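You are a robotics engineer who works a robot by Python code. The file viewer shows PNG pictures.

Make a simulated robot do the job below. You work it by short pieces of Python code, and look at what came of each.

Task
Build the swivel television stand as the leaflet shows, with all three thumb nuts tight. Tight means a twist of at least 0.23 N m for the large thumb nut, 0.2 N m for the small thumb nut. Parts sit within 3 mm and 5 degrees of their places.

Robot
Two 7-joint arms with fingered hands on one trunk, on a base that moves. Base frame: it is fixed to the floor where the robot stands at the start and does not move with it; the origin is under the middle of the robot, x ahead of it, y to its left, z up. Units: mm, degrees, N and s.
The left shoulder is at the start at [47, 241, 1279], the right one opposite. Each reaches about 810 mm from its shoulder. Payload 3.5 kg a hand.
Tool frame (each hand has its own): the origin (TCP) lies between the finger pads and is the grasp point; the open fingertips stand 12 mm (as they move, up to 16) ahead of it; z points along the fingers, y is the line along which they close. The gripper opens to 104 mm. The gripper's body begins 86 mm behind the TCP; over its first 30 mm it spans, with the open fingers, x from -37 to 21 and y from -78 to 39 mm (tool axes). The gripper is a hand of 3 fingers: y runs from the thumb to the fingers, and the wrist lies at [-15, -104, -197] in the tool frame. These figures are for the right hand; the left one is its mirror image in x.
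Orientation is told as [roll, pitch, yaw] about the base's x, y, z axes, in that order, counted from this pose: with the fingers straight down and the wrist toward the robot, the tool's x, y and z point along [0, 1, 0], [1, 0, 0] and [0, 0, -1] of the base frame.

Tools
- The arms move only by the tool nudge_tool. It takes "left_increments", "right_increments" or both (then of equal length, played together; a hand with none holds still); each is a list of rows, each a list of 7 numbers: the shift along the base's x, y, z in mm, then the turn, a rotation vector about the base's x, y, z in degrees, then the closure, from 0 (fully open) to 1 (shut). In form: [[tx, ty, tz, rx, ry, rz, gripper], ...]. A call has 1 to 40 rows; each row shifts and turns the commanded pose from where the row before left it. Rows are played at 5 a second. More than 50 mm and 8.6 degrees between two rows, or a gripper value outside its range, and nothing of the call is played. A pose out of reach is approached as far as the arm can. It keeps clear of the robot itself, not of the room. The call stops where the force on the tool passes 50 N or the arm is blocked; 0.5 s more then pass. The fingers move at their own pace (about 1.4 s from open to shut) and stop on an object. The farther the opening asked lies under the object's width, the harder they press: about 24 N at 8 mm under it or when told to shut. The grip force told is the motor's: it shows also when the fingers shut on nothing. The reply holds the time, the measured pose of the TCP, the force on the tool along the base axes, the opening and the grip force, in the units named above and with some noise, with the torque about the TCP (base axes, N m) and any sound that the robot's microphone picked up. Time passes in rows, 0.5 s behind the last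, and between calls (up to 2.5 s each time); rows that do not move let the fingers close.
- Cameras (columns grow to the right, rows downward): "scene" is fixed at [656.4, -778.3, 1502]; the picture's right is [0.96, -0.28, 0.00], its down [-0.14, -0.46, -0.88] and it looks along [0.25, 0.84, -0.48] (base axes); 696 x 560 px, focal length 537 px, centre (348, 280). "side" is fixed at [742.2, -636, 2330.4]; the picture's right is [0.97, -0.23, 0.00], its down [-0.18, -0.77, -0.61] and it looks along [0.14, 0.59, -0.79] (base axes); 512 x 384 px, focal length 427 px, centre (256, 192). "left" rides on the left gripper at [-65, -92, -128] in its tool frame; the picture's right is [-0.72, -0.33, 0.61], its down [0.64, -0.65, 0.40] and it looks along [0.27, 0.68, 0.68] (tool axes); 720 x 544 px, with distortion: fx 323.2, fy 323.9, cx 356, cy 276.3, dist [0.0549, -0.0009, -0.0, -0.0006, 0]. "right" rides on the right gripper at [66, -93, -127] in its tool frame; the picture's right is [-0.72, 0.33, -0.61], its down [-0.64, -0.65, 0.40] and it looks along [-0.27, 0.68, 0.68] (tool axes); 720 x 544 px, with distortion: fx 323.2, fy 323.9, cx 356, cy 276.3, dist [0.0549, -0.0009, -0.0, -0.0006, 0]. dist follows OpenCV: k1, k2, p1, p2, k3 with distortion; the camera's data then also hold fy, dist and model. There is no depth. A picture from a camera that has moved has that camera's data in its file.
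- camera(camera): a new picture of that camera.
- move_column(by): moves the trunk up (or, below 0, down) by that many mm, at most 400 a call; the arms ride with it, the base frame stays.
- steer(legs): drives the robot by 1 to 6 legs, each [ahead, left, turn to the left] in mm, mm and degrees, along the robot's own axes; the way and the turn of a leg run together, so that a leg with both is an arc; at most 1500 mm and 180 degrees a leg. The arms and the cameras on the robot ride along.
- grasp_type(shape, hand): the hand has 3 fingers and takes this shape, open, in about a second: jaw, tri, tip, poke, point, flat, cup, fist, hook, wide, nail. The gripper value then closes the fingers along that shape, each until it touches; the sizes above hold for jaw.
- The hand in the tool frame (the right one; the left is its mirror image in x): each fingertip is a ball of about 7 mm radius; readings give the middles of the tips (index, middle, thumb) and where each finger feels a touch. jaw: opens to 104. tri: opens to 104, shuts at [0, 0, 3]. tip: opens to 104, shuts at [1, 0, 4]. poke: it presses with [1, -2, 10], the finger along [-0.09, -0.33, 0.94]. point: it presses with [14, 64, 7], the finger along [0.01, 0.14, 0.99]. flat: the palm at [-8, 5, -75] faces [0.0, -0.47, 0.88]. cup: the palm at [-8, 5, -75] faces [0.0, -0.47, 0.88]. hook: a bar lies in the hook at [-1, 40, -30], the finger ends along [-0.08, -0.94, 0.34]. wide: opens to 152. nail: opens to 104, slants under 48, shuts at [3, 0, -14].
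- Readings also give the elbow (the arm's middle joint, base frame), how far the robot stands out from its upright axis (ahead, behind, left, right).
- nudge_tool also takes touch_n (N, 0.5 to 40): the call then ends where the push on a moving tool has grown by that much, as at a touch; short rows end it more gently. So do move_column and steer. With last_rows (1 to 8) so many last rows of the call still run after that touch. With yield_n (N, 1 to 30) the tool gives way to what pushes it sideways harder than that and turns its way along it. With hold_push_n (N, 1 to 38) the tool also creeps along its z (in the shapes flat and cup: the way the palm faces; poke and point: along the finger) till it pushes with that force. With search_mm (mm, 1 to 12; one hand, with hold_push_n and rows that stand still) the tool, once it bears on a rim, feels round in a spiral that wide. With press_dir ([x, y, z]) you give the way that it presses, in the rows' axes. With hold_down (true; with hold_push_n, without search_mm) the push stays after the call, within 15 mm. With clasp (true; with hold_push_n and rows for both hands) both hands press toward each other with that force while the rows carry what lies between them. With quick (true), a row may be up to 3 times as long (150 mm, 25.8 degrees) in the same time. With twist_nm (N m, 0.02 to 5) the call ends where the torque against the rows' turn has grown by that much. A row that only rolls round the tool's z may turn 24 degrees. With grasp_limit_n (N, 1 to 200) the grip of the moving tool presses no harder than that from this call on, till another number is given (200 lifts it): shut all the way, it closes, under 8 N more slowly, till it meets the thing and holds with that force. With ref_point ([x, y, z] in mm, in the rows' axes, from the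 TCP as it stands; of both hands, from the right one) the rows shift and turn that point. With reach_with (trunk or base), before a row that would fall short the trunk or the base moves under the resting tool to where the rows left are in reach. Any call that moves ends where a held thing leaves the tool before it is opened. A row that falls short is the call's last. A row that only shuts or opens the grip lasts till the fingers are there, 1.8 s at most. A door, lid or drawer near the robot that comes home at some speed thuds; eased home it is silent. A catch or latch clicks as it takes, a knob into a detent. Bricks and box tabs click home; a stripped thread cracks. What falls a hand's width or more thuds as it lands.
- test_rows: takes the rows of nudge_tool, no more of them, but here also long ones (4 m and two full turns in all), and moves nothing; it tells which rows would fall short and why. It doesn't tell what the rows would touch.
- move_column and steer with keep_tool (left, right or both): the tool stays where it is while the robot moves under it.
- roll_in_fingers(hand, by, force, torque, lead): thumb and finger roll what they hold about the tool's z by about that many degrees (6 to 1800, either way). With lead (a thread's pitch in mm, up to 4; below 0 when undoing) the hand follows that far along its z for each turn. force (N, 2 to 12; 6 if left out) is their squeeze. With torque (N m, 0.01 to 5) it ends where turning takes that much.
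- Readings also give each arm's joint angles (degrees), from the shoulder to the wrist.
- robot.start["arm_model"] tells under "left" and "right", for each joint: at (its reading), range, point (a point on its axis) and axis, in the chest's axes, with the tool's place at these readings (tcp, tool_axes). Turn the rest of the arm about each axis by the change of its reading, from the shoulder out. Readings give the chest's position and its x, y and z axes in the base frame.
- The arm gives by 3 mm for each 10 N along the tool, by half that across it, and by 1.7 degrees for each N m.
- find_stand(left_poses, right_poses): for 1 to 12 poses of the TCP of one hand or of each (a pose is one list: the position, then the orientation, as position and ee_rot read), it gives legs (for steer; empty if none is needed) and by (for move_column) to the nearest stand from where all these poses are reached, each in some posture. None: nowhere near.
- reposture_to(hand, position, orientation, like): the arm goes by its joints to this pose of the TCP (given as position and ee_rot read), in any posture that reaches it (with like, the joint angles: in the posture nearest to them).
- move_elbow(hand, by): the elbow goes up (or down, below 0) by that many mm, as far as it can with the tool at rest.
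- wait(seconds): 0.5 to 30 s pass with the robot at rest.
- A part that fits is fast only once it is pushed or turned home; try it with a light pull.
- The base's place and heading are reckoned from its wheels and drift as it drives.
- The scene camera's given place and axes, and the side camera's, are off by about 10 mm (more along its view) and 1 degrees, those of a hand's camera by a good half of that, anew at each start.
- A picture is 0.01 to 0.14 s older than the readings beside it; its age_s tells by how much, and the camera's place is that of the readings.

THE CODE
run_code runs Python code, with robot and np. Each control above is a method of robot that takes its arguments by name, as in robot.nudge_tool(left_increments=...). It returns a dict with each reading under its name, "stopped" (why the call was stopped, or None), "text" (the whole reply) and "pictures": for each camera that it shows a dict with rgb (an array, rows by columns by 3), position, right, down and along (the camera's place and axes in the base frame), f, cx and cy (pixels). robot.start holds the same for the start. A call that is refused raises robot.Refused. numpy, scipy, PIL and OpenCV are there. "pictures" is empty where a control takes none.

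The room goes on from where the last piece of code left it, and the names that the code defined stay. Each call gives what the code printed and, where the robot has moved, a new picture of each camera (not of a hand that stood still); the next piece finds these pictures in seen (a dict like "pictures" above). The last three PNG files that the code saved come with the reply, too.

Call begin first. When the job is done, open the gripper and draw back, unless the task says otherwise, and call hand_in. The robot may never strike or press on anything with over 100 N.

Request:
begin()

```text
The code runs in /workdir/runs/start0.
time_s: 0.0
left_position: [416.7, 224.3, 1090.2]
left_ee_rot: [0.0, 0.0, 0.1]
left_force: [0.1, 0.0, 0.4]
left_wrist_torque: [-0.01, 0.0, 0.02]
left_grip_width: 103.7
left_grip_force: 0.0
left_shape: jaw
left_fingertips: [[-5.7, 58.2, 2.4], [10.3, 59.1, 3.8], [-0.3, -59.0, 1.2]]
left_joint angles: [39.4, 36.6, -21.7, 137.4, 36.6, -114.9, 44.8]
left_elbow: [211.6, 412.6, 1091.6]
right_position: [476.5, -77.3, 1151.3]
right_ee_rot: [0.0, 0.0, 0.1]
right_force: [-0.2, 0.2, 0.7]
right_wrist_torque: [-0.03, 0.02, 0.0]
right_grip_width: 103.6
right_grip_force: 0.1
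right_shape: jaw
right_fingertips: [[5.5, 58.1, 3.2], [-10.7, 59.0, 3.5], [0.5, -58.4, 3.0]]
right_joint angles: [73.4, 19.2, -52.0, 114.1, 40.7, -115.2, 64.0]
right_elbow: [325.6, -319.4, 1193.2]
trunk travel left (down, up): [-375.0, 379.0]
robot x, y, heading: [-4.7, 0.4, -0.4]
stands out: [552.0, 240.0, 484.0, 387.0]
chest position: [27.0, -0.4, 1280.0]
chest axes: [[0.9972, 0.0, -0.0753], [0.0, 1.0, 0.0], [0.0753, 0.0, 0.9972]]
at 0 s; pictures: scene, right, left, side
```

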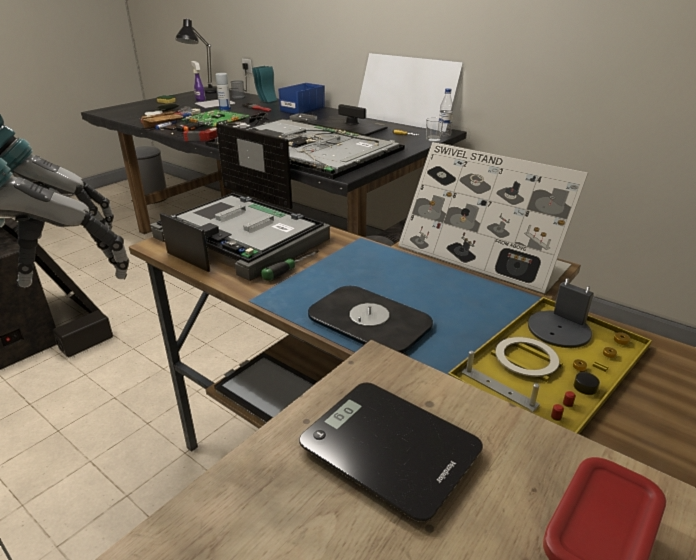

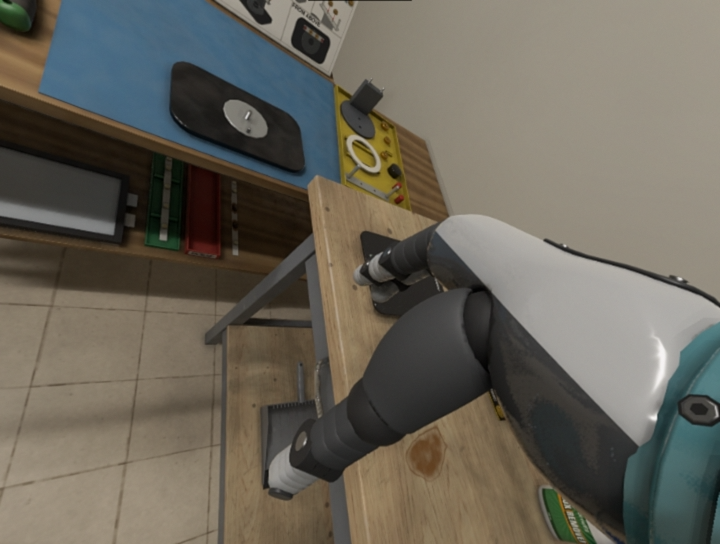

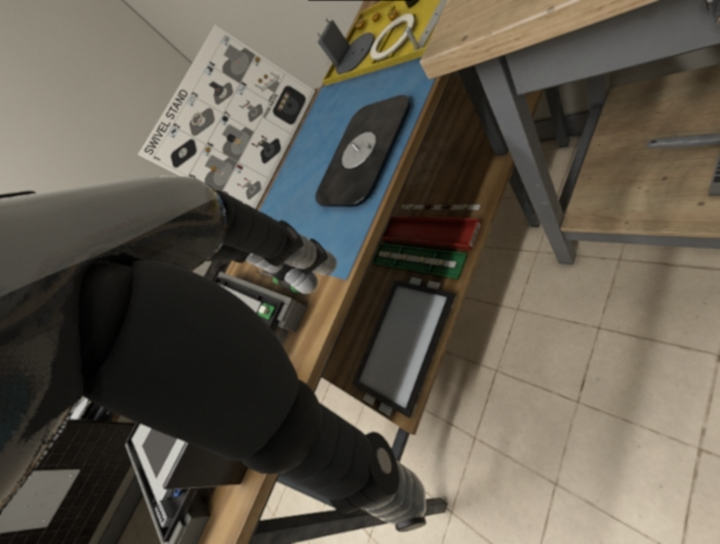

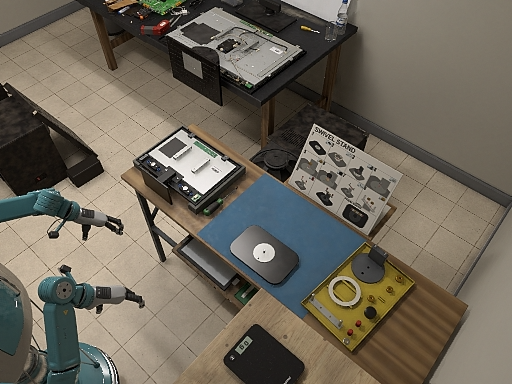

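```python
import numpy as np, cv2
from PIL import Image
print(robot.start.keys())
for k,v in robot.start['pictures'].items():
    print(k,{a:(b if a!='rgb' else b.shape) for a,b in v.items()})
print(robot.start['arm_model'])
def crop(p,x0,y0,x1,y1,s,name):
    im=Image.fromarray(p['rgb'] if isinstance(p,dict) else p).crop((x0,y0,x1,y1))
    im=im.resize((int(im.width*s),int(im.height*s)),Image.LANCZOS); im.save(name)
P=robot.start['pictures']
crop(P['scene'],390,130,600,300,5,'a.png')
crop(P['scene'],440,270,660,440,5,'b.png')
crop(P['side'],190,110,430,360,4,'c.png')
```

```text
dict_keys(['stopped', 'text', 'time_s', 'left_position', 'left_ee_rot', 'left_force', 'left_wrist_torque', 'left_grip_width', 'left_grip_force', 'left_shape', 'left_fingertips', 'left_joint angles', 'left_elbow', 'right_position', 'right_ee_rot', 'right_force', 'right_wrist_torque', 'right_grip_width', 'right_grip_force', 'right_shape', 'right_fingertips', 'right_joint angles', 'right_elbow', 'trunk travel left (down, up)', 'robot x, y, heading', 'stands out', 'chest position', 'chest axes', 'pictures', 'arm_model'])
scene {'position': array([ 656.4, -778.3, 1502. ]), 'right': array([ 0.9585, -0.285 ,  0.    ]), 'down': array([-0.138 , -0.4639, -0.8751]), 'along': array([ 0.2494,  0.8388, -0.484 ]), 'f': 537.1, 'cx': 348.0, 'cy': 280.0, 'age_s': 0.047, 'rgb': (560, 696, 3)}
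right {'position': array([ 383. ,   -9.6, 1278.7]), 'right': array([ 0.3274, -0.7183,  0.6138]), 'down': array([-0.6524, -0.6417, -0.4031]), 'along': array([ 0.6835, -0.2685, -0.6788]), 'f': 323.2, 'cx': 356.0, 'cy': 276.3, 'fy': 323.9, 'dist': array([ 0.0549, -0.0009, -0.    , -0.0006,  0.    ]), 'model': 'radial', 'age_s': 0.021, 'rgb': (544, 720, 3)}
left {'position': array([ 324. ,  159.2, 1218.1]), 'right': array([-0.3264, -0.7192, -0.6133]), 'down': array([-0.6534,  0.6406, -0.4034]), 'along': array([ 0.683 ,  0.269 , -0.6791]), 'f': 323.2, 'cx': 356.0, 'cy': 276.3, 'fy': 323.9, 'dist': array([ 0.0549, -0.0009, -0.    , -0.0006,  0.    ]), 'model': 'radial', 'age_s': 0.029, 'rgb': (544, 720, 3)}
side {'position': array([ 742.2, -636. , 2330.4]), 'right': array([ 0.9729, -0.2314,  0.    ]), 'down': array([-0.1835, -0.7714, -0.6093]), 'along': array([ 0.141 ,  0.5927, -0.793 ]), 'f': 427.1, 'cx': 256.0, 'cy': 192.0, 'age_s': 0.049, 'rgb': (384, 512, 3)}
{'left': {'at': [39.42, 36.59, -21.69, 137.41, 36.64, -114.9, 44.84], 'range': [[-66.0, 170.0], [-23.0, 147.0], [-147.0, 147.0], [2.0, 144.0], [-164.0, 164.0], [-115.0, 115.0], [-172.0, 172.0]], 'point': [[20.0, 173.5, 0.0], [20.0, 240.5, 0.0], [66.1, 294.5, -56.1], [198.4, 411.8, -175.0], [244.8, 360.1, -112.2], [283.6, 239.0, 28.1], [319.9, 239.0, -13.2]], 'axis': [[0.0, -1.0, 0.0], [0.7725, 0.0, 0.635], [-0.5099, -0.5961, 0.6202], [0.0663, -0.7461, -0.6625], [-0.2051, 0.6396, -0.7408], [-0.5296, -0.7091, -0.4656], [-0.6602, -0.0001, 0.7511]], 'slides': [False, False, False, False, False, False, False], 'tcp': [402.6, 223.9, -160.8], 'tool_axes': [[-0.0001, 1.0, 0.0], [0.9972, 0.0001, 0.0753], [0.0753, 0.0, -0.9972]]}, 'right': {'at': [73.41, 19.23, -51.99, 114.14, 40.73, -115.16, 63.96], 'range': [[-66.0, 170.0], [-23.0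, 147.0], [-147.0, 147.0], [2.0, 144.0], [-164.0, 164.0], [-115.0, 115.0], [-172.0, 172.0]], 'point': [[20.0, -173.5, 0.0], [20.0, -240.5, 0.0], [101.9, -270.3, -24.4], [305.1, -318.5, -66.5], [335.4, -245.9, -15.7], [338.7, -91.9, 94.3], [375.0, -91.9, 53.0]], 'axis': [[0.0, -1.0, 0.0], [-0.2855, 0.0, -0.9584], [0.9049, -0.3294, -0.2695], [0.0305, -0.5815, 0.813], [0.0174, 0.8136, 0.5812], [0.6752, -0.4383, 0.5933], [0.66, -0.0001, -0.7512]], 'slides': [False, False, False, False, False, False, False], 'tcp': [457.6, -76.8, -94.5], 'tool_axes': [[-0.0005, 1.0, -0.0006], [0.9972, 0.0006, 0.075], [0.075, -0.0005, -0.9972]]}}
at 0 s; pictures: a.png, b.png, c.png
```

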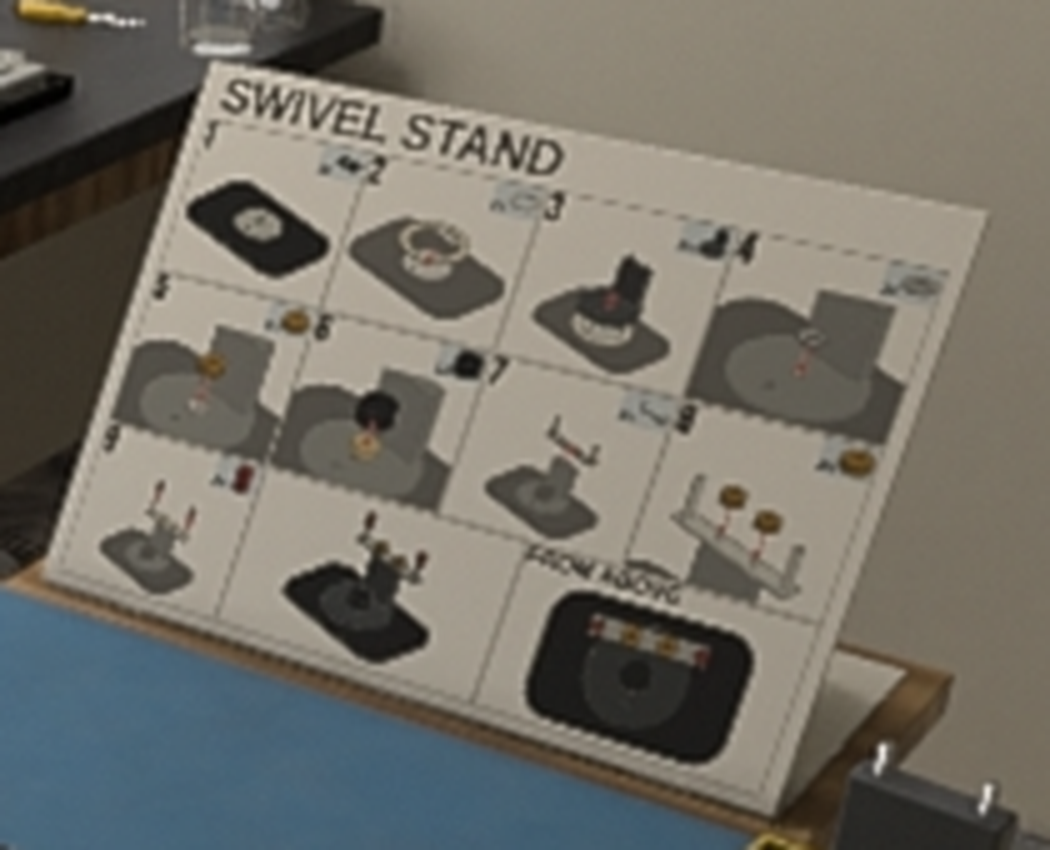

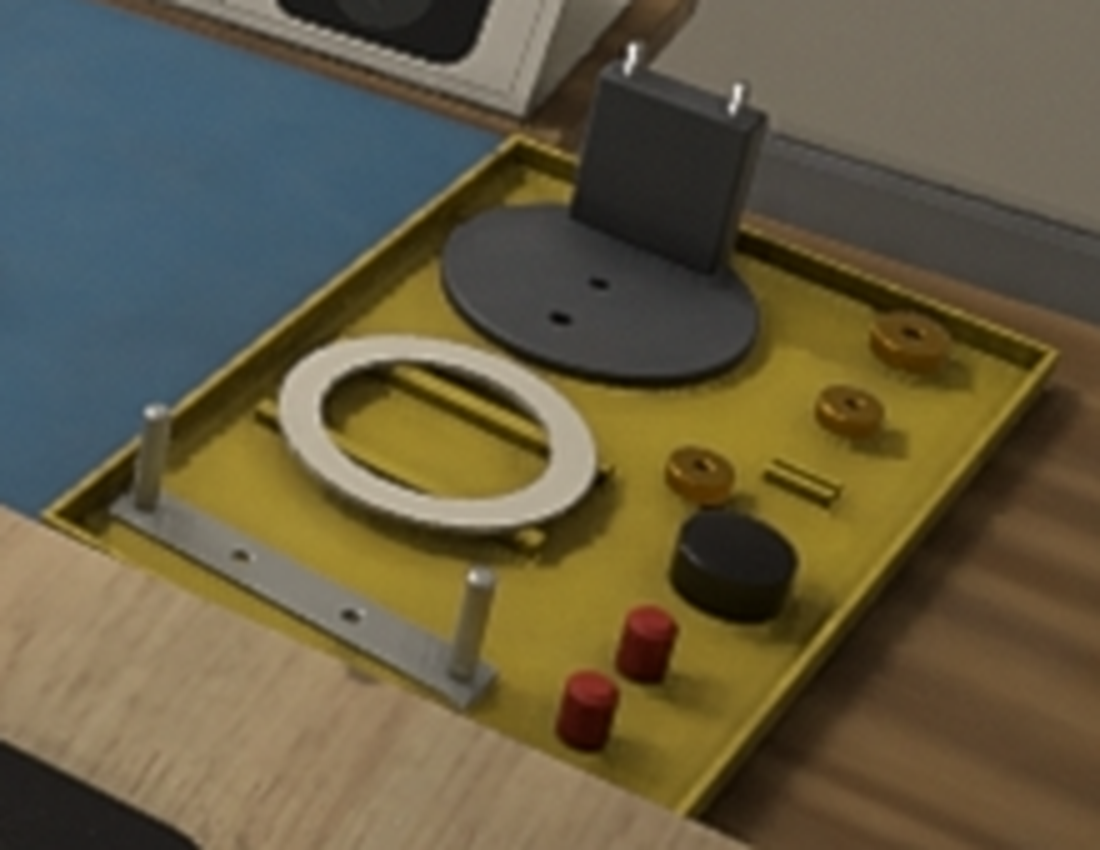

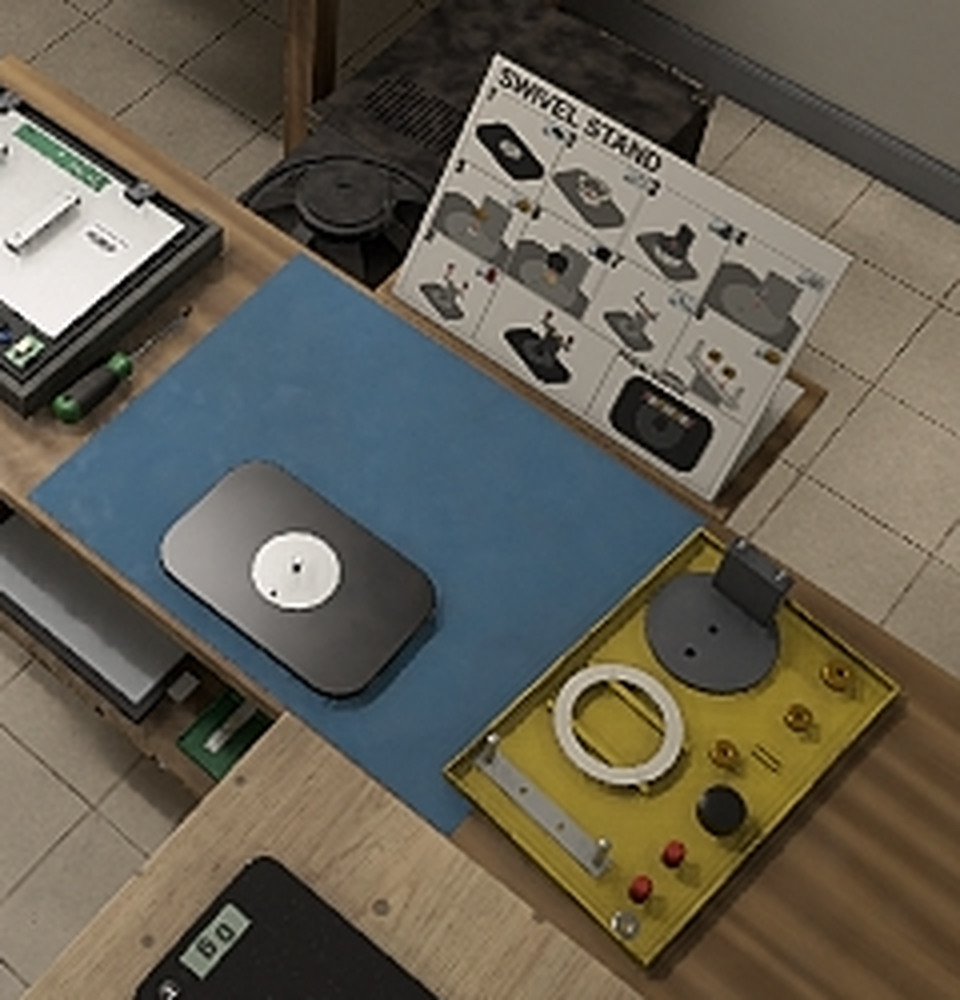

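```python
from scipy.spatial.transform import Rotation as Rot
from scipy.optimize import least_squares
def Kd(p):
    K=np.array([[p['f'],0,p['cx']],[0,p.get('fy',p['f']),p['cy']],[0,0,1.]])
    return K,np.array(p.get('dist',np.zeros(5)),float)
def Rc(p): return np.array([p['right'],p['down'],p['along']],float)
def ray(p,uv):
    K,d=Kd(p)
    n=cv2.undistortPointsIter(np.array([[uv]],float),K,d,None,None,(3,50,1e-9))[0,0] if hasattr(cv2,'undistortPointsIter') else cv2.undistortPoints(np.array([[uv]],float),K,d)[0,0]
    v=Rc(p).T@np.array([n[0],n[1],1.]); return np.array(p['position'],float),v/np.linalg.norm(v)
def proj(p,X):
    X=np.atleast_2d(np.array(X,float)); K,d=Kd(p)
    c=(X-p['position'])@Rc(p).T
    return cv2.projectPoints(c,np.zeros(3),np.zeros(3),K,d)[0][:,0]
def onz(p,uv,z):
    o,v=ray(p,uv); return o+v*(z-o[2])/v[2]
def tri(obs):
    A=np.zeros((3,3));b=np.zeros(3);rs=[]
    for p,uv in obs:
        o,v=ray(p,uv);M=np.eye(3)-np.outer(v,v);A+=M;b+=M@o;rs.append((o,v,M))
    X=np.linalg.solve(A,b)
    return X.round(1),[round(float(np.linalg.norm(M@(X-o))),1) for o,v,M in rs]
S,D,R_,L_=P['scene'],P['side'],P['right'],P['left']
pts={
'base stud':[(S,(369.5,314)),(D,(264,252)),(R_,(246,119)),(L_,(358,150))],
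'near table corner':[(S,(372,340)),(D,(262,289)),(R_,(316,175)),(L_,(421,59))],
'mat FL':[(S,(250,301)),(D,(197,234)),(R_,(39,92))],
'mat BL':[(S,(360,238)),(D,(265,173))],
'tray FL':[(S,(449,373)),(D,(301,302))],
'tray BL':[(S,(543,297)),(D,(365.5,242.5))],
'tray BR':[(S,(651,340)),(D,(415,282))],
'bench FL':[(S,(130,247)),(D,(121,176))],
'leaf TL':[(S,(432,142)),(D,(314,123))],
'leaf TR':[(S,(588,172)),(D,(403,175))],
'leaf BR':[(S,(545,292)),(D,(368,234))],
'leaf BL':[(S,(399,246)),(D,(288,183))],
'cap':[(S,(587,379)),(D,(370.5,312))],
}
for k,o in pts.items(): print(k,*tri(o))
for k,uv in {'a':(262,289),'b':(175,384),'c':(380,384)}.items(): print(k,onz(D,uv,tri(pts['near table corner'])[0][2]).round())
```

```text
base stud [973.9 173.5 844.7] [20.5, 6.4, 21.9, 6.3]
near table corner [919.8  -1.4 905.6] [18.9, 4.7, 21.1, 9.1]
mat FL [727.2 332.2 825.1] [23.2, 5.2, 19.7]
mat BL [1074.9  545.6  871. ] [10.2, 10.2]
tray FL [1051.8  -72.8  870.4] [9.3, 9.3]
tray BL [1365.7   97.7  883.9] [8.9, 8.9]
tray BR [1480.2 -100.7  878.6] [9.1, 9.1]
bench FL [449.3 688.6 861.2] [11.4, 11.4]
leaf TL [1275.5  546.6 1127.8] [10.4, 10.4]
leaf TR [1506.7  208.1 1127. ] [10.8, 10.8]
leaf BR [1398.5  138.1  869.6] [11.4, 11.4]
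leaf BL [1159.9  465.2  871.4] [11.7, 11.7]
cap [1274.6 -170.7  882.3] [8.8, 8.8]
a [915.  -2. 906.]
b [ 574. -249.  906.]
c [1198. -397.  906.]
at 0 s; pictures: none, as the robot has not moved
```

```python
crop(D,0,170,260,384,4,'a.png')
th=np.radians(36); U=np.array([np.cos(th),np.sin(th),0]);V=np.array([-np.sin(th),np.cos(th),0]);Z=np.array([0,0,1.])
def uv2b(u,v,z): return u*U+v*V+z*Z
def b2uv(X): X=np.array(X); return np.array([X@U,X@V,X[2]])
for k,o in pts.items(): print(k,b2uv(tri(o)[0]).round())
for yaw in (36,10,-20):
    poses=[list(uv2b(u,v,z))+[0,0,yaw] for u,v,z in [(891,-431,870),(891,-431,1080),(1100,-900,880),(840,-890,880),(1100,-770,1050)]]
    print(yaw,robot.find_stand(right_poses=poses)['text'])
for uv in [(118,372),(100,348),(85,343)]: print(onz(D,uv,250).round(),onz(D,uv,100).round())
```

```text
base stud [ 890. -432.  845.]
near table corner [ 743. -542.  906.]
mat FL [ 784. -159.  825.]
mat BL [1190. -190.  871.]
tray FL [ 808. -677.  870.]
tray BL [1162. -724.  884.]
tray BR [1138. -952.  879.]
bench FL [768. 293. 861.]
leaf TL [1353. -308. 1128.]
leaf TR [1341. -717. 1127.]
leaf BR [1213. -710.  870.]
leaf BL [1212. -305.  871.]
cap [ 931. -887.  882.]
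36 legs: None
by: None
10 legs: [[600.0, 75.0, 0.0], [0.0, 0.0, 30.0]]
by: -100.0
-20 legs: [[600.0, 75.0, 0.0], [0.0, 0.0, 30.0]]
by: -200.0
[245.  42. 250.] [210.  91. 100.]
[166. 174. 250.] [124. 233. 100.]
[ 96. 215. 250.] [ 49. 277. 100.]
at 0 s; pictures: scene, side, a.png
```

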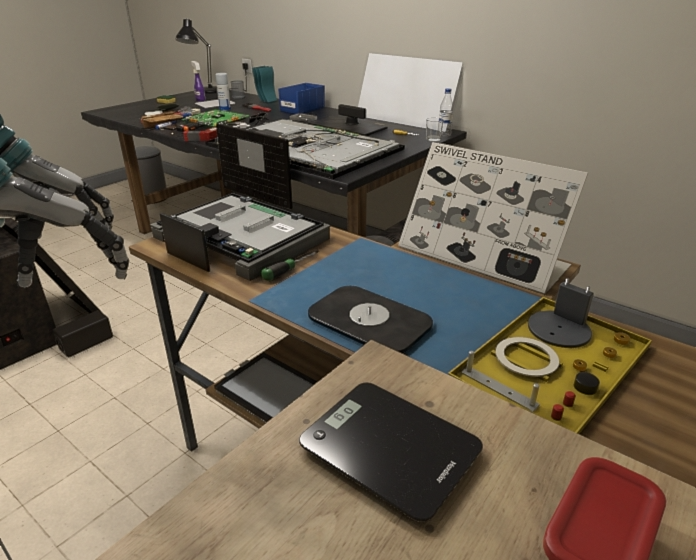

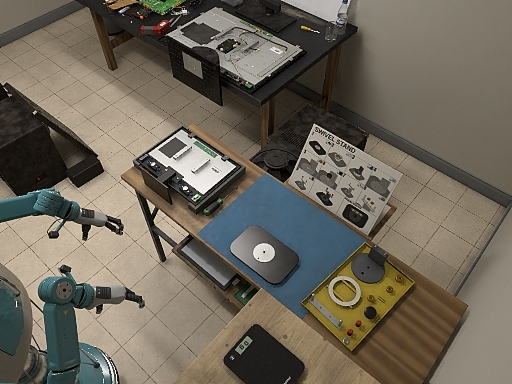

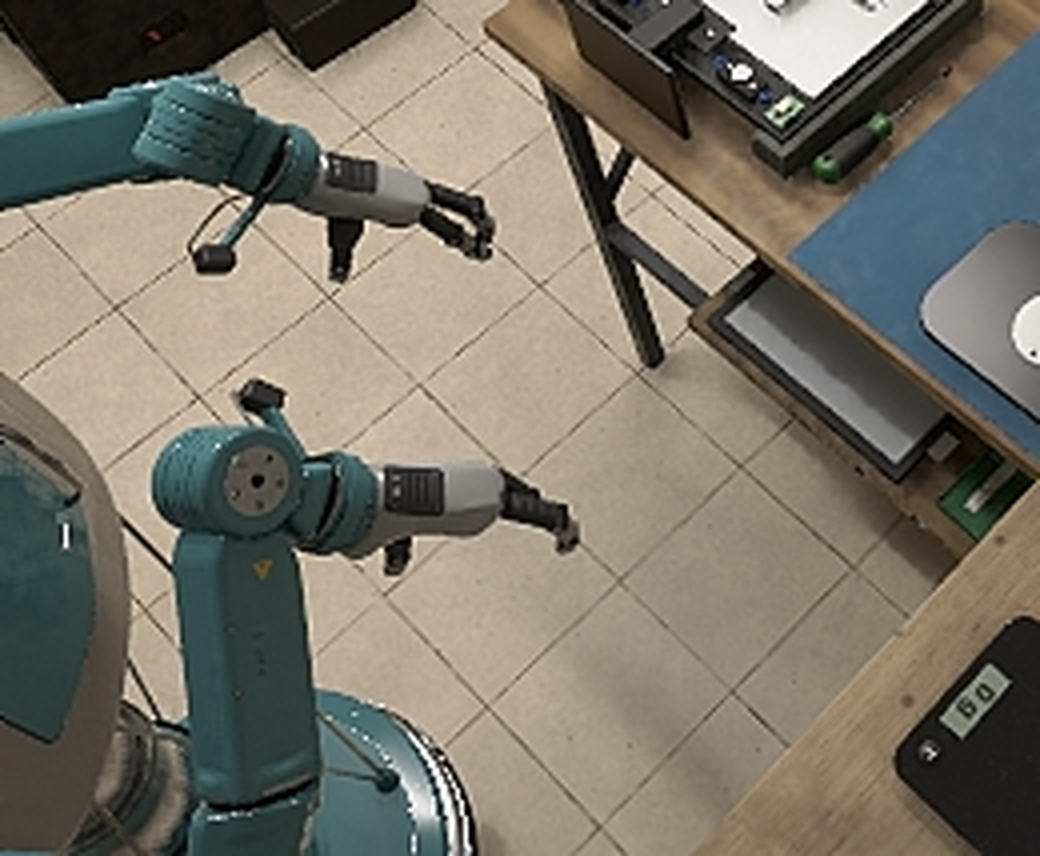

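```python
last=robot.start
def show(r,keys=None):
    global last; last=r
    print('stopped:',r['stopped'])
    for h in ('left','right'):
        print(h,r[h+'_position'],r[h+'_ee_rot'],'F',r[h+'_force'],'T',r[h+'_wrist_torque'],'w',r[h+'_grip_width'],'gf',r[h+'_grip_force'])
r=robot.nudge_tool(left_increments=[[10,0,30,0,0,0,0]]*2); show(r)
r=robot.steer(legs=[[250,75,0],[0,0,25]]); print(r['text'])
```

```text
stopped: None
left [436.1, 223.8, 1150.4] [0.0, 0.1, 0.1] F [-0.3, -0.7, -0.8] T [0.02, -0.01, 0.0] w 103.7 gf 0.0
right [476.5, -77.3, 1151.2] [0.0, 0.0, 0.1] F [0.1, 0.9, 0.6] T [-0.02, -0.01, 0.02] w 103.6 gf 0.1
time_s: 4.3
left_position: [545.5, 467.1, 1150.7]
left_ee_rot: [0.0, 0.0, 25.5]
left_force: [0.3, 0.5, -0.1]
left_wrist_torque: [0.0, 0.04, 0.0]
left_grip_width: 103.7
left_grip_force: 0.1
left_shape: jaw
left_fingertips: [[-5.7, 58.2, 2.4], [10.3, 59.1, 3.8], [-0.3, -59.0, 1.2]]
left_joint angles: [57.6, 41.2, -29.0, 131.1, 49.7, -115.4, 51.6]
left_elbow: [291.1, 572.4, 1160.6]
right_position: [711.0, 213.8, 1152.2]
right_ee_rot: [0.0, 0.0, 25.6]
right_force: [-0.2, -0.1, -0.5]
right_wrist_torque: [-0.02, 0.03, 0.01]
right_grip_width: 103.6
right_grip_force: 0.2
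right_shape: jaw
right_fingertips: [[5.5, 58.1, 3.2], [-10.7, 59.0, 3.5], [0.5, -58.4, 3.0]]
right_joint angles: [73.4, 19.2, -52.0, 114.1, 40.7, -115.2, 64.0]
right_elbow: [677.5, -69.3, 1189.0]
trunk travel left (down, up): [-375.0, 379.0]
robot x, y, heading: [247.8, 72.7, 25.6]
stands out: [552.0, 240.0, 502.0, 387.0]
chest position: [271.6, 87.8, 1281.8]
chest axes: [[0.8999, 0.4296, -0.0753], [-0.4308, 0.9025, 0.0002], [0.068, 0.0322, 0.9972]]
at 4 s; pictures: scene, right, left, side
```

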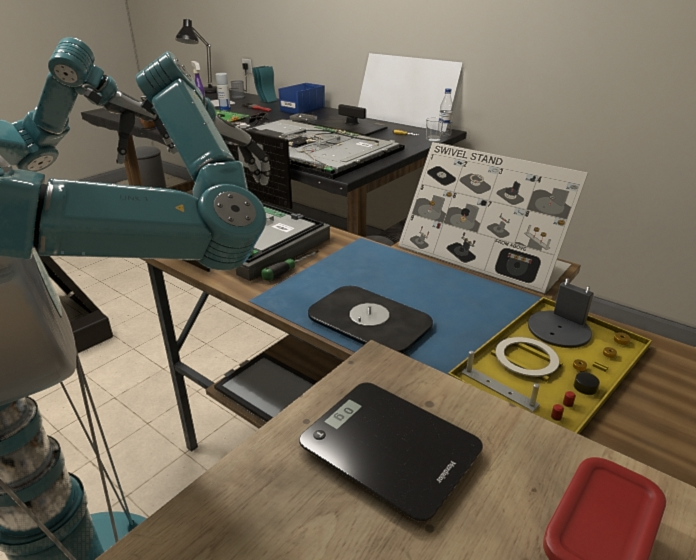

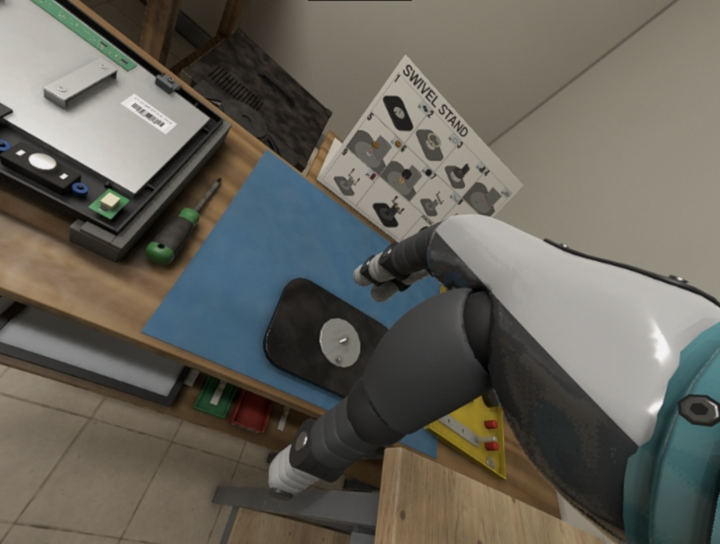

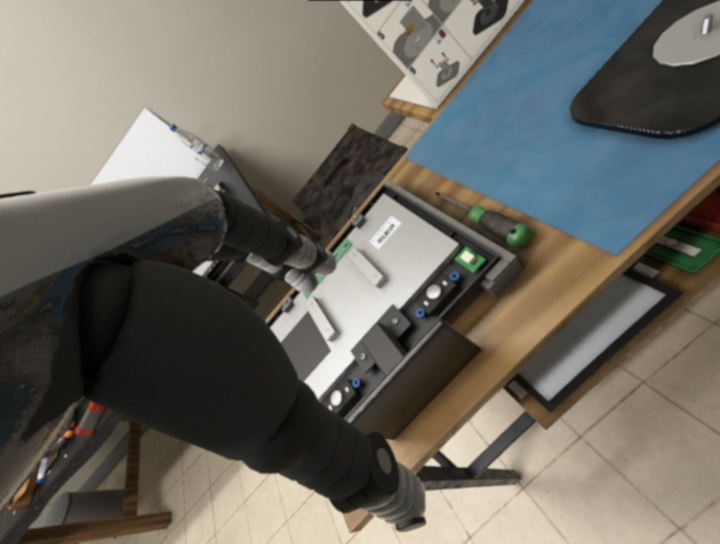

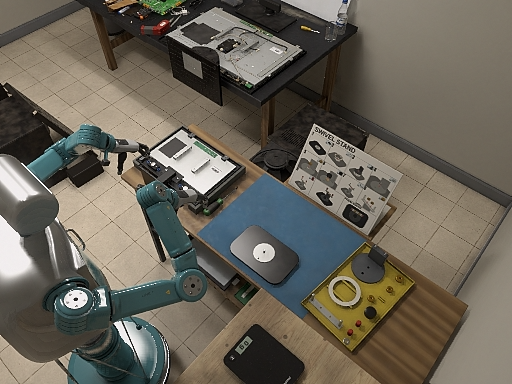

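```python
P1=dict(seen); R1,L1=P1['right'],P1['left']
q={'table corner':[(R_,(316,175)),(L_,(421,59)),(R1,(385,447))],
'mat FL':[(R_,(39,92)),(R1,(143,332)),(L1,(619,253))],
'mat BL':[(R1,(267,152)),(L1,(408,159))],
'stud':[(R_,(246,119)),(L_,(358,150)),(R1,(339,343)),(L1,(704,33))],
'legfoot':[(R_,(207,338)),(L_,(570,262)),(R1,(215,494))],
'shelf FL':[(L_,(414,433)),(L1,(549,428))],
'tray FR':[(R1,(504,476)),(D,(353,352))],
}
for k,o in q.items(): X,e=tri(o); print(k,X,b2uv(X).round(),e)
print(b2uv([247.8,72.7,0]))
```

```text
table corner [885.3  11.2 911.6] [ 723. -511.  912.] [10.7, 20.0, 23.0]
mat FL [719.  326.5 812.2] [ 774. -158.  812.] [3.9, 2.0, 5.7]
mat BL [1056.9  578.1  828.4] [1195. -154.  828.] [9.7, 9.7]
stud [953.2 172.8 849.1] [ 873. -420.  849.] [13.9, 12.3, 9.0, 9.0]
legfoot [887.7 -86.3  16.7] [ 667. -592.   17.] [1.5, 9.4, 8.7]
shelf FL [570.9 514.9 441.2] [765.  81. 441.] [2.0, 2.0]
tray FR [1178.6 -262.4  816.7] [ 799. -905.  817.] [2.1, 2.1]
[243.20639905 -86.83765003   0.        ]
at 4 s; pictures: none, as the robot has not moved
```

```python
print(b2uv(tri([(R_,(316,175)),(L_,(421,59))])[0]), b2uv(tri([(R_,(316,175)),(R1,(385,447))])[0]),b2uv(tri([(L_,(421,59)),(R1,(385,447))])[0]))
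def drive_to(u,v,head,**k):
    x,y,h=last['robot x, y, heading']; T=uv2b(u,v,0); d=T[:2]-[x,y]; a=np.radians(h)
    legs=[[float(d[0]*np.cos(a)+d[1]*np.sin(a)),float(-d[0]*np.sin(a)+d[1]*np.cos(a)),0]]
    if abs(head-h)>1: legs.append([0,0,float(head-h)])
    r=robot.steer(legs=legs,**k); show(r); print(r['robot x, y, heading'],b2uv(r['robot x, y, heading'])); return r
last=r
r=drive_to(460,-225,25.6)
```

```text
[ 693.66245406 -496.80607869  938.7       ] [ 742.15792774 -529.07353959  874.9       ] [ 714.12582848 -486.33419693  933.1       ]
stopped: None
left [798.2, 482.3, 1150.5] [0.0, 0.1, 25.8] F [-0.3, 0.0, -0.3] T [-0.01, -0.01, 0.0] w 103.7 gf 0.0
right [965.5, 228.9, 1151.1] [0.0, 0.0, 25.9] F [1.1, -0.1, -0.8] T [0.01, 0.01, -0.01] w 103.6 gf 0.0
[503.3, 90.8, 25.6] [ 460.54915418 -222.37357439   25.6       ]
at 7 s; pictures: scene, right, left, side
```

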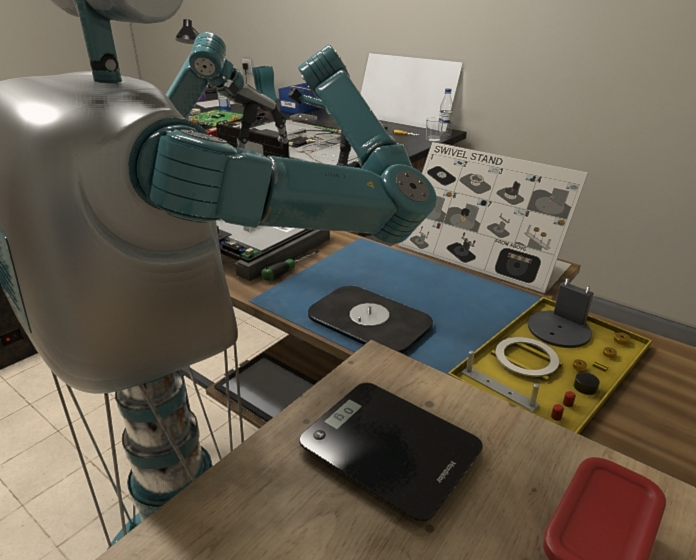

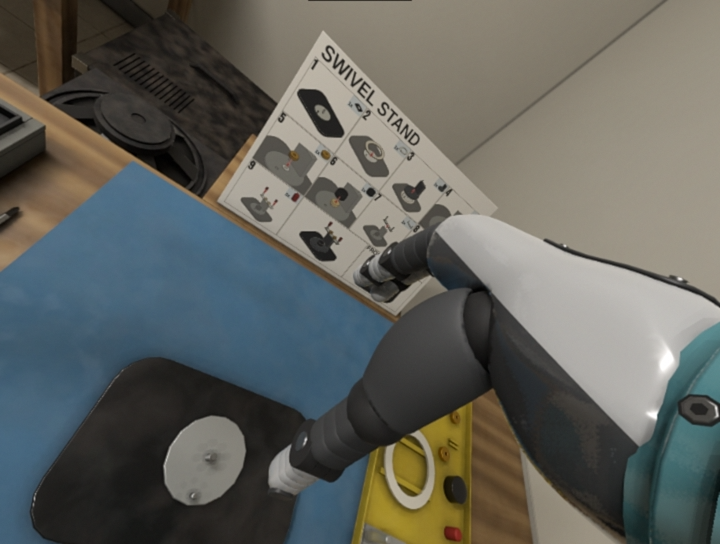

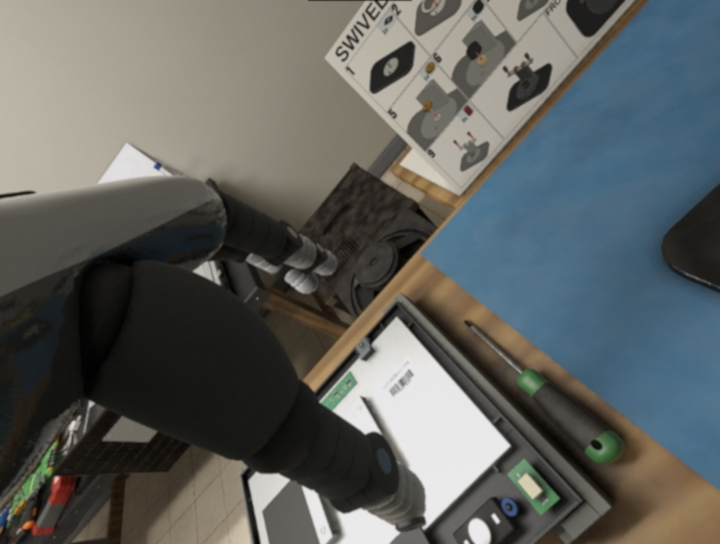

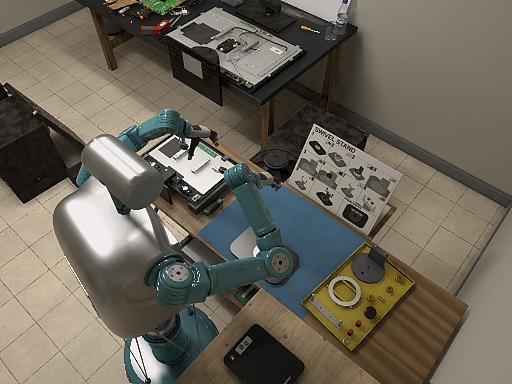

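```python
R0=np.array([[0,1,0],[1,0,0],[0,0,-1.]]).T
def e2R(e): return Rot.from_euler('xyz',e,degrees=True).as_matrix()@R0
def R2e(R): return Rot.from_matrix(R@R0.T).as_euler('xyz',degrees=True)
def pose(h,r=None):
    r=r or last; return np.array(r[h+'_position'],float),e2R(r[h+'_ee_rot'])
G={'left':0.,'right':0.}
def rows_to(p0,Ra,p1,Rb,g,step=30,astep=6):
    d=np.array(p1,float)-p0; rv=Rot.from_matrix(Rb@Ra.T).as_rotvec(degrees=True)
    n=int(max(1,np.ceil(np.linalg.norm(d)/step),np.ceil(np.linalg.norm(rv)/astep)))
    return [[float(x) for x in list(d/n)+list(rv/n)]+[float(g)] for _ in range(n)]
def nud(h,rows,quiet=False,**k):
    global last
    r=robot.nudge_tool(**{h+'_increments':[[float(x) for x in w] for w in rows]},**k); last=r; G[h]=rows[-1][6]
    if not quiet: st(h)
    return r
def st(h):
    r=last; print(h,'stop:',r['stopped'],'|uv',b2uv(r[h+'_position']).round(1),r[h+'_ee_rot'],'F',r[h+'_force'],'T',r[h+'_wrist_torque'],'w',r[h+'_grip_width'],'gf',r[h+'_grip_force'])
    for kk in r:
        if 'sound' in kk or 'heard' in kk or 'touch' in kk: print('  ',kk,r[kk])
def test(h,p,e=None):
    p0,Ra=pose(h); Rb=Ra if e is None else (e2R(e) if np.ndim(e)==1 else e)
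    rows=rows_to(p0,Ra,p,Rb,G[h],step=45,astep=8)
    return robot.test_rows(**{h+'_increments':rows})
def goto(h,p,e=None,g=None,step=30,astep=6,**k):
    p0,Ra=pose(h); Rb=Ra if e is None else (e2R(e) if np.ndim(e)==1 else e)
    rows=rows_to(p0,Ra,p,Rb,G[h] if g is None else g,step,astep)
    for i in range(0,len(rows),40):
        r=nud(h,rows[i:i+40],**k)
        if r['stopped']: break
    return r
for t,e in [((1090,-560,1020),[0,0,36]),((1090,-560,1020),[0,0,10]),((1100,-900,860),[0,0,0]),((1100,-900,860),[0,0,-20]),((840,-890,860),[0,0,-20]),((890,-430,850),[0,0,36])]:
    r=test('right',uv2b(*t),e); print(t,e,r['text'])
print(r.keys())
```

```text
(1090, -560, 1020) [0, 0, 36] every row is in reach
right fingertips at the last pose, as now bent (base frame): [[1254.0, 227.0, 1018.0], [1265.0, 213.0, 1017.0], [1163.0, 153.0, 1019.0]]
(1090, -560, 1020) [0, 0, 10] every row is in reach
right fingertips at the last pose, as now bent (base frame): [[1267.0, 204.0, 1018.0], [1271.0, 187.0, 1017.0], [1153.0, 178.0, 1019.0]]
(1100, -900, 860) [0, 0, 0] right hand would fall short: row 11, 12, 13, 14 (row 11: the arm is stretched; short by 15.0 mm and 1.0 degrees; the last pose is in reach with the trunk moved by -300.0 mm; with reach_with the robot looks for a place from which the rows are in reach)
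right fingertips at the last pose, as now bent (base frame): [[1477.0, -76.0, 858.0], [1478.0, -93.0, 857.0], [1360.0, -82.0, 859.0]]
(1100, -900, 860) [0, 0, -20] right hand would fall short: row 11, 12, 13, 14 (row 11: the arm is stretched; short by 16.0 mm and 1.0 degrees; the last pose is in reach with the trunk moved by -300.0 mm; with reach_with the robot looks for a place from which the rows are in reach)
right fingertips at the last pose, as now bent (base frame): [[1475.0, -96.0, 858.0], [1470.0, -112.0, 857.0], [1363.0, -61.0, 859.0]]
(840, -890, 860) [0, 0, -20] every row is in reach
right fingertips at the last pose, as now bent (base frame): [[1258.0, -240.0, 858.0], [1253.0, -257.0, 857.0], [1146.0, -206.0, 859.0]]
(890, -430, 850) [0, 0, 36] every row is in reach
right fingertips at the last pose, as now bent (base frame): [[1016.0, 214.0, 848.0], [1026.0, 201.0, 847.0], [924.0, 141.0, 849.0]]
dict_keys(['stopped', 'text', 'every row is in reach', 'right fingertips at the last pose, as now bent (base frame)', 'pictures'])
at 7 s; pictures: scene, side
```

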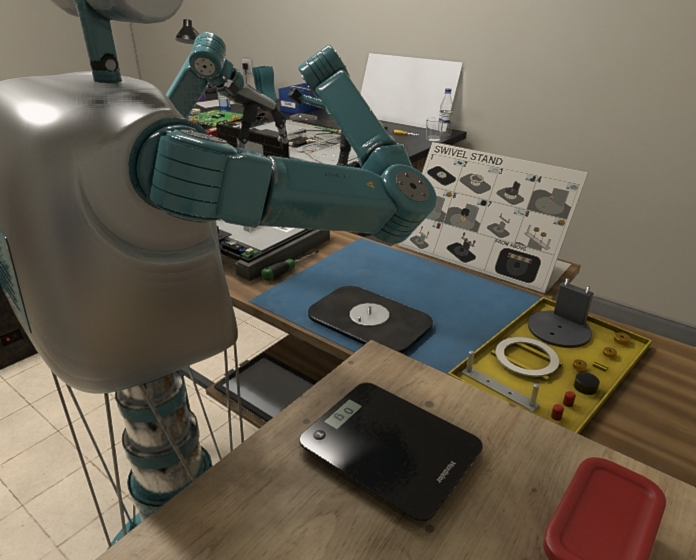

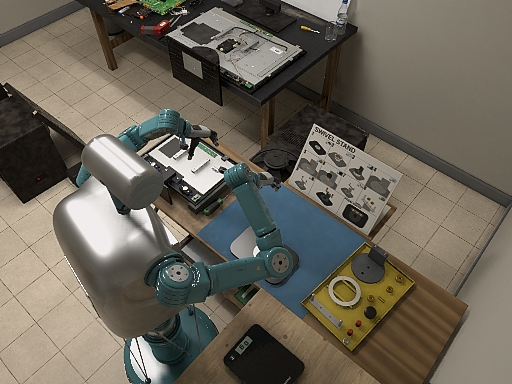

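```python
LOG=[]
def snap(c,tag=''):
    r=robot.camera(camera=c); p=dict(r['pictures'][c]); p['cam']=c; p['tag']=tag
    src=r if 'right_position' in r else last
    for h in ('left','right'): p[h+'_pose']=pose(h,src)
    LOG.append(p); return p
goto('right',uv2b(1090,-570,1000),[0,0,30])
robot.wait(seconds=0.5)
p=snap('right','leaf1'); print(last['right_elbow'],last['right_joint angles'])
def rect(p,corners,w,h,name):
    # rectify a planar quad (TL,TR,BR,BL in px), undistorted
    K,d=Kd(p); c=cv2.undistortPoints(np.array(corners,float)[:,None],K,d)[:,0]
    H=cv2.getPerspectiveTransform(np.float32([[0,0],[w,0],[w,h],[0,h]]),np.float32(c))
    xx,yy=np.meshgrid(np.arange(w),np.arange(h)); q=np.stack([xx,yy,np.ones_like(xx)],-1).reshape(-1,3)@H.T; q/=q[:,2:]
    m=cv2.projectPoints(q,np.zeros(3),np.zeros(3),K,d)[0].reshape(h,w,2).astype(np.float32)
    Image.fromarray(cv2.remap(p['rgb'],m[...,0],m[...,1],cv2.INTER_CUBIC)).save(name)
```

```text
right stop: None |uv [1089.2 -570.  1001.1] [0.1, 0.4, 29.9] F [0.5, 1.1, 0.1] T [-0.01, -0.01, 0.02] w 103.8 gf 0.1
[937.7, -82.1, 1181.1] [71.1, 24.9, -56.7, 57.1, 46.4, -62.1, 22.9]
at 9 s; pictures: scene, right, side
```

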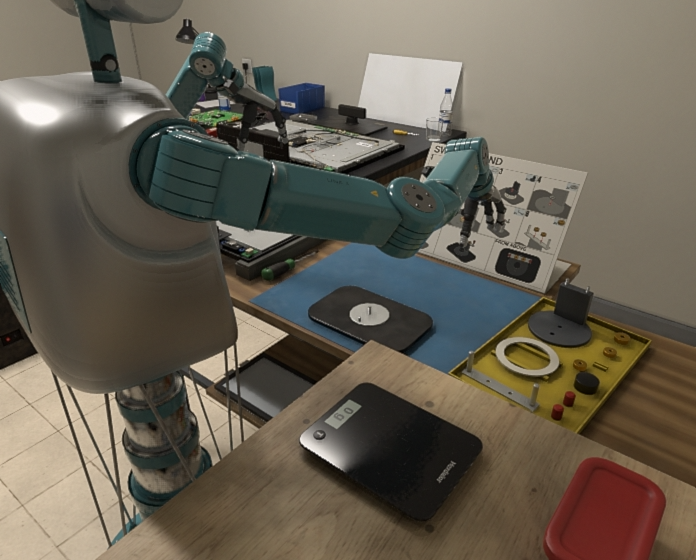

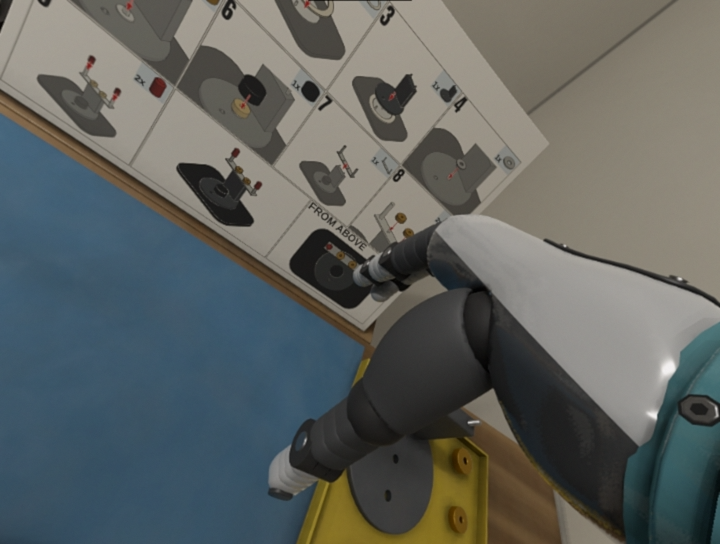

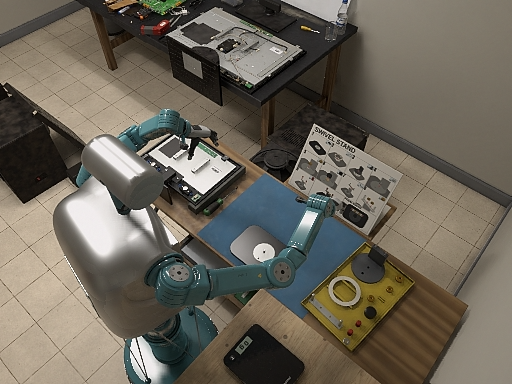

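```python
def plane(p,O,ex,ey,w,h,s,name=None):
    xx,yy=np.meshgrid(np.arange(int(w*s))/s,np.arange(int(h*s))/s)
    X=O+xx.reshape(-1,1)*ex+yy.reshape(-1,1)*ey
    K,d=Kd(p); c=(X-p['position'])@Rc(p).T; n=c[:,:2]/c[:,2:]; r2=(n**2).sum(1,keepdims=True)
    n2=n*(1+d[0]*r2+d[1]*r2**2); n2[:,0]+=d[3]*(r2[:,0]+2*n[:,0]**2); n2[:,1]+=2*d[3]*n[:,0]*n[:,1]
    m=(n2*[K[0,0],K[1,1]]+K[:2,2]).reshape(*xx.shape,2).astype(np.float32); m[(c[:,2]<1).reshape(xx.shape)]=-9
    im=cv2.remap(p['rgb'],m[...,0],m[...,1],cv2.INTER_CUBIC)
    if name: Image.fromarray(im).save(name)
    return im
goto('right',uv2b(1120,-470,1075),[0,0,36]); robot.wait(seconds=0.5); pa=snap('right','leaf2')
goto('right',uv2b(1150,-640,1040),[0,0,36]); robot.wait(seconds=0.5); pb=snap('right','leaf3')
O=uv2b(1350,-290,1100); ex=-V; ey=uv2b(-135,0,-257); ey/=np.linalg.norm(ey)
plane(pa,O,ex,ey,440,330,3,'a.png'); plane(pb,O,ex,ey,440,330,3,'b.png');plane(p,O,ex,ey,440,330,3,'c.png');
```

```text
right stop: None |uv [1120.3 -469.5 1075.1] [-0.2, -0.3, 36.2] F [0.2, 0.0, 0.1] T [-0.01, -0.01, -0.01] w 103.8 gf 0.1
right stop: None |uv [1136.8 -575.6 1053.4] [-0.1, -0.2, 36.2] F [0.0, -0.1, -0.2] T [-0.03, -0.05, 0.01] w 103.8 gf 0.2
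at 13 s; pictures: scene, right, side, a.png, b.png, c.png
```

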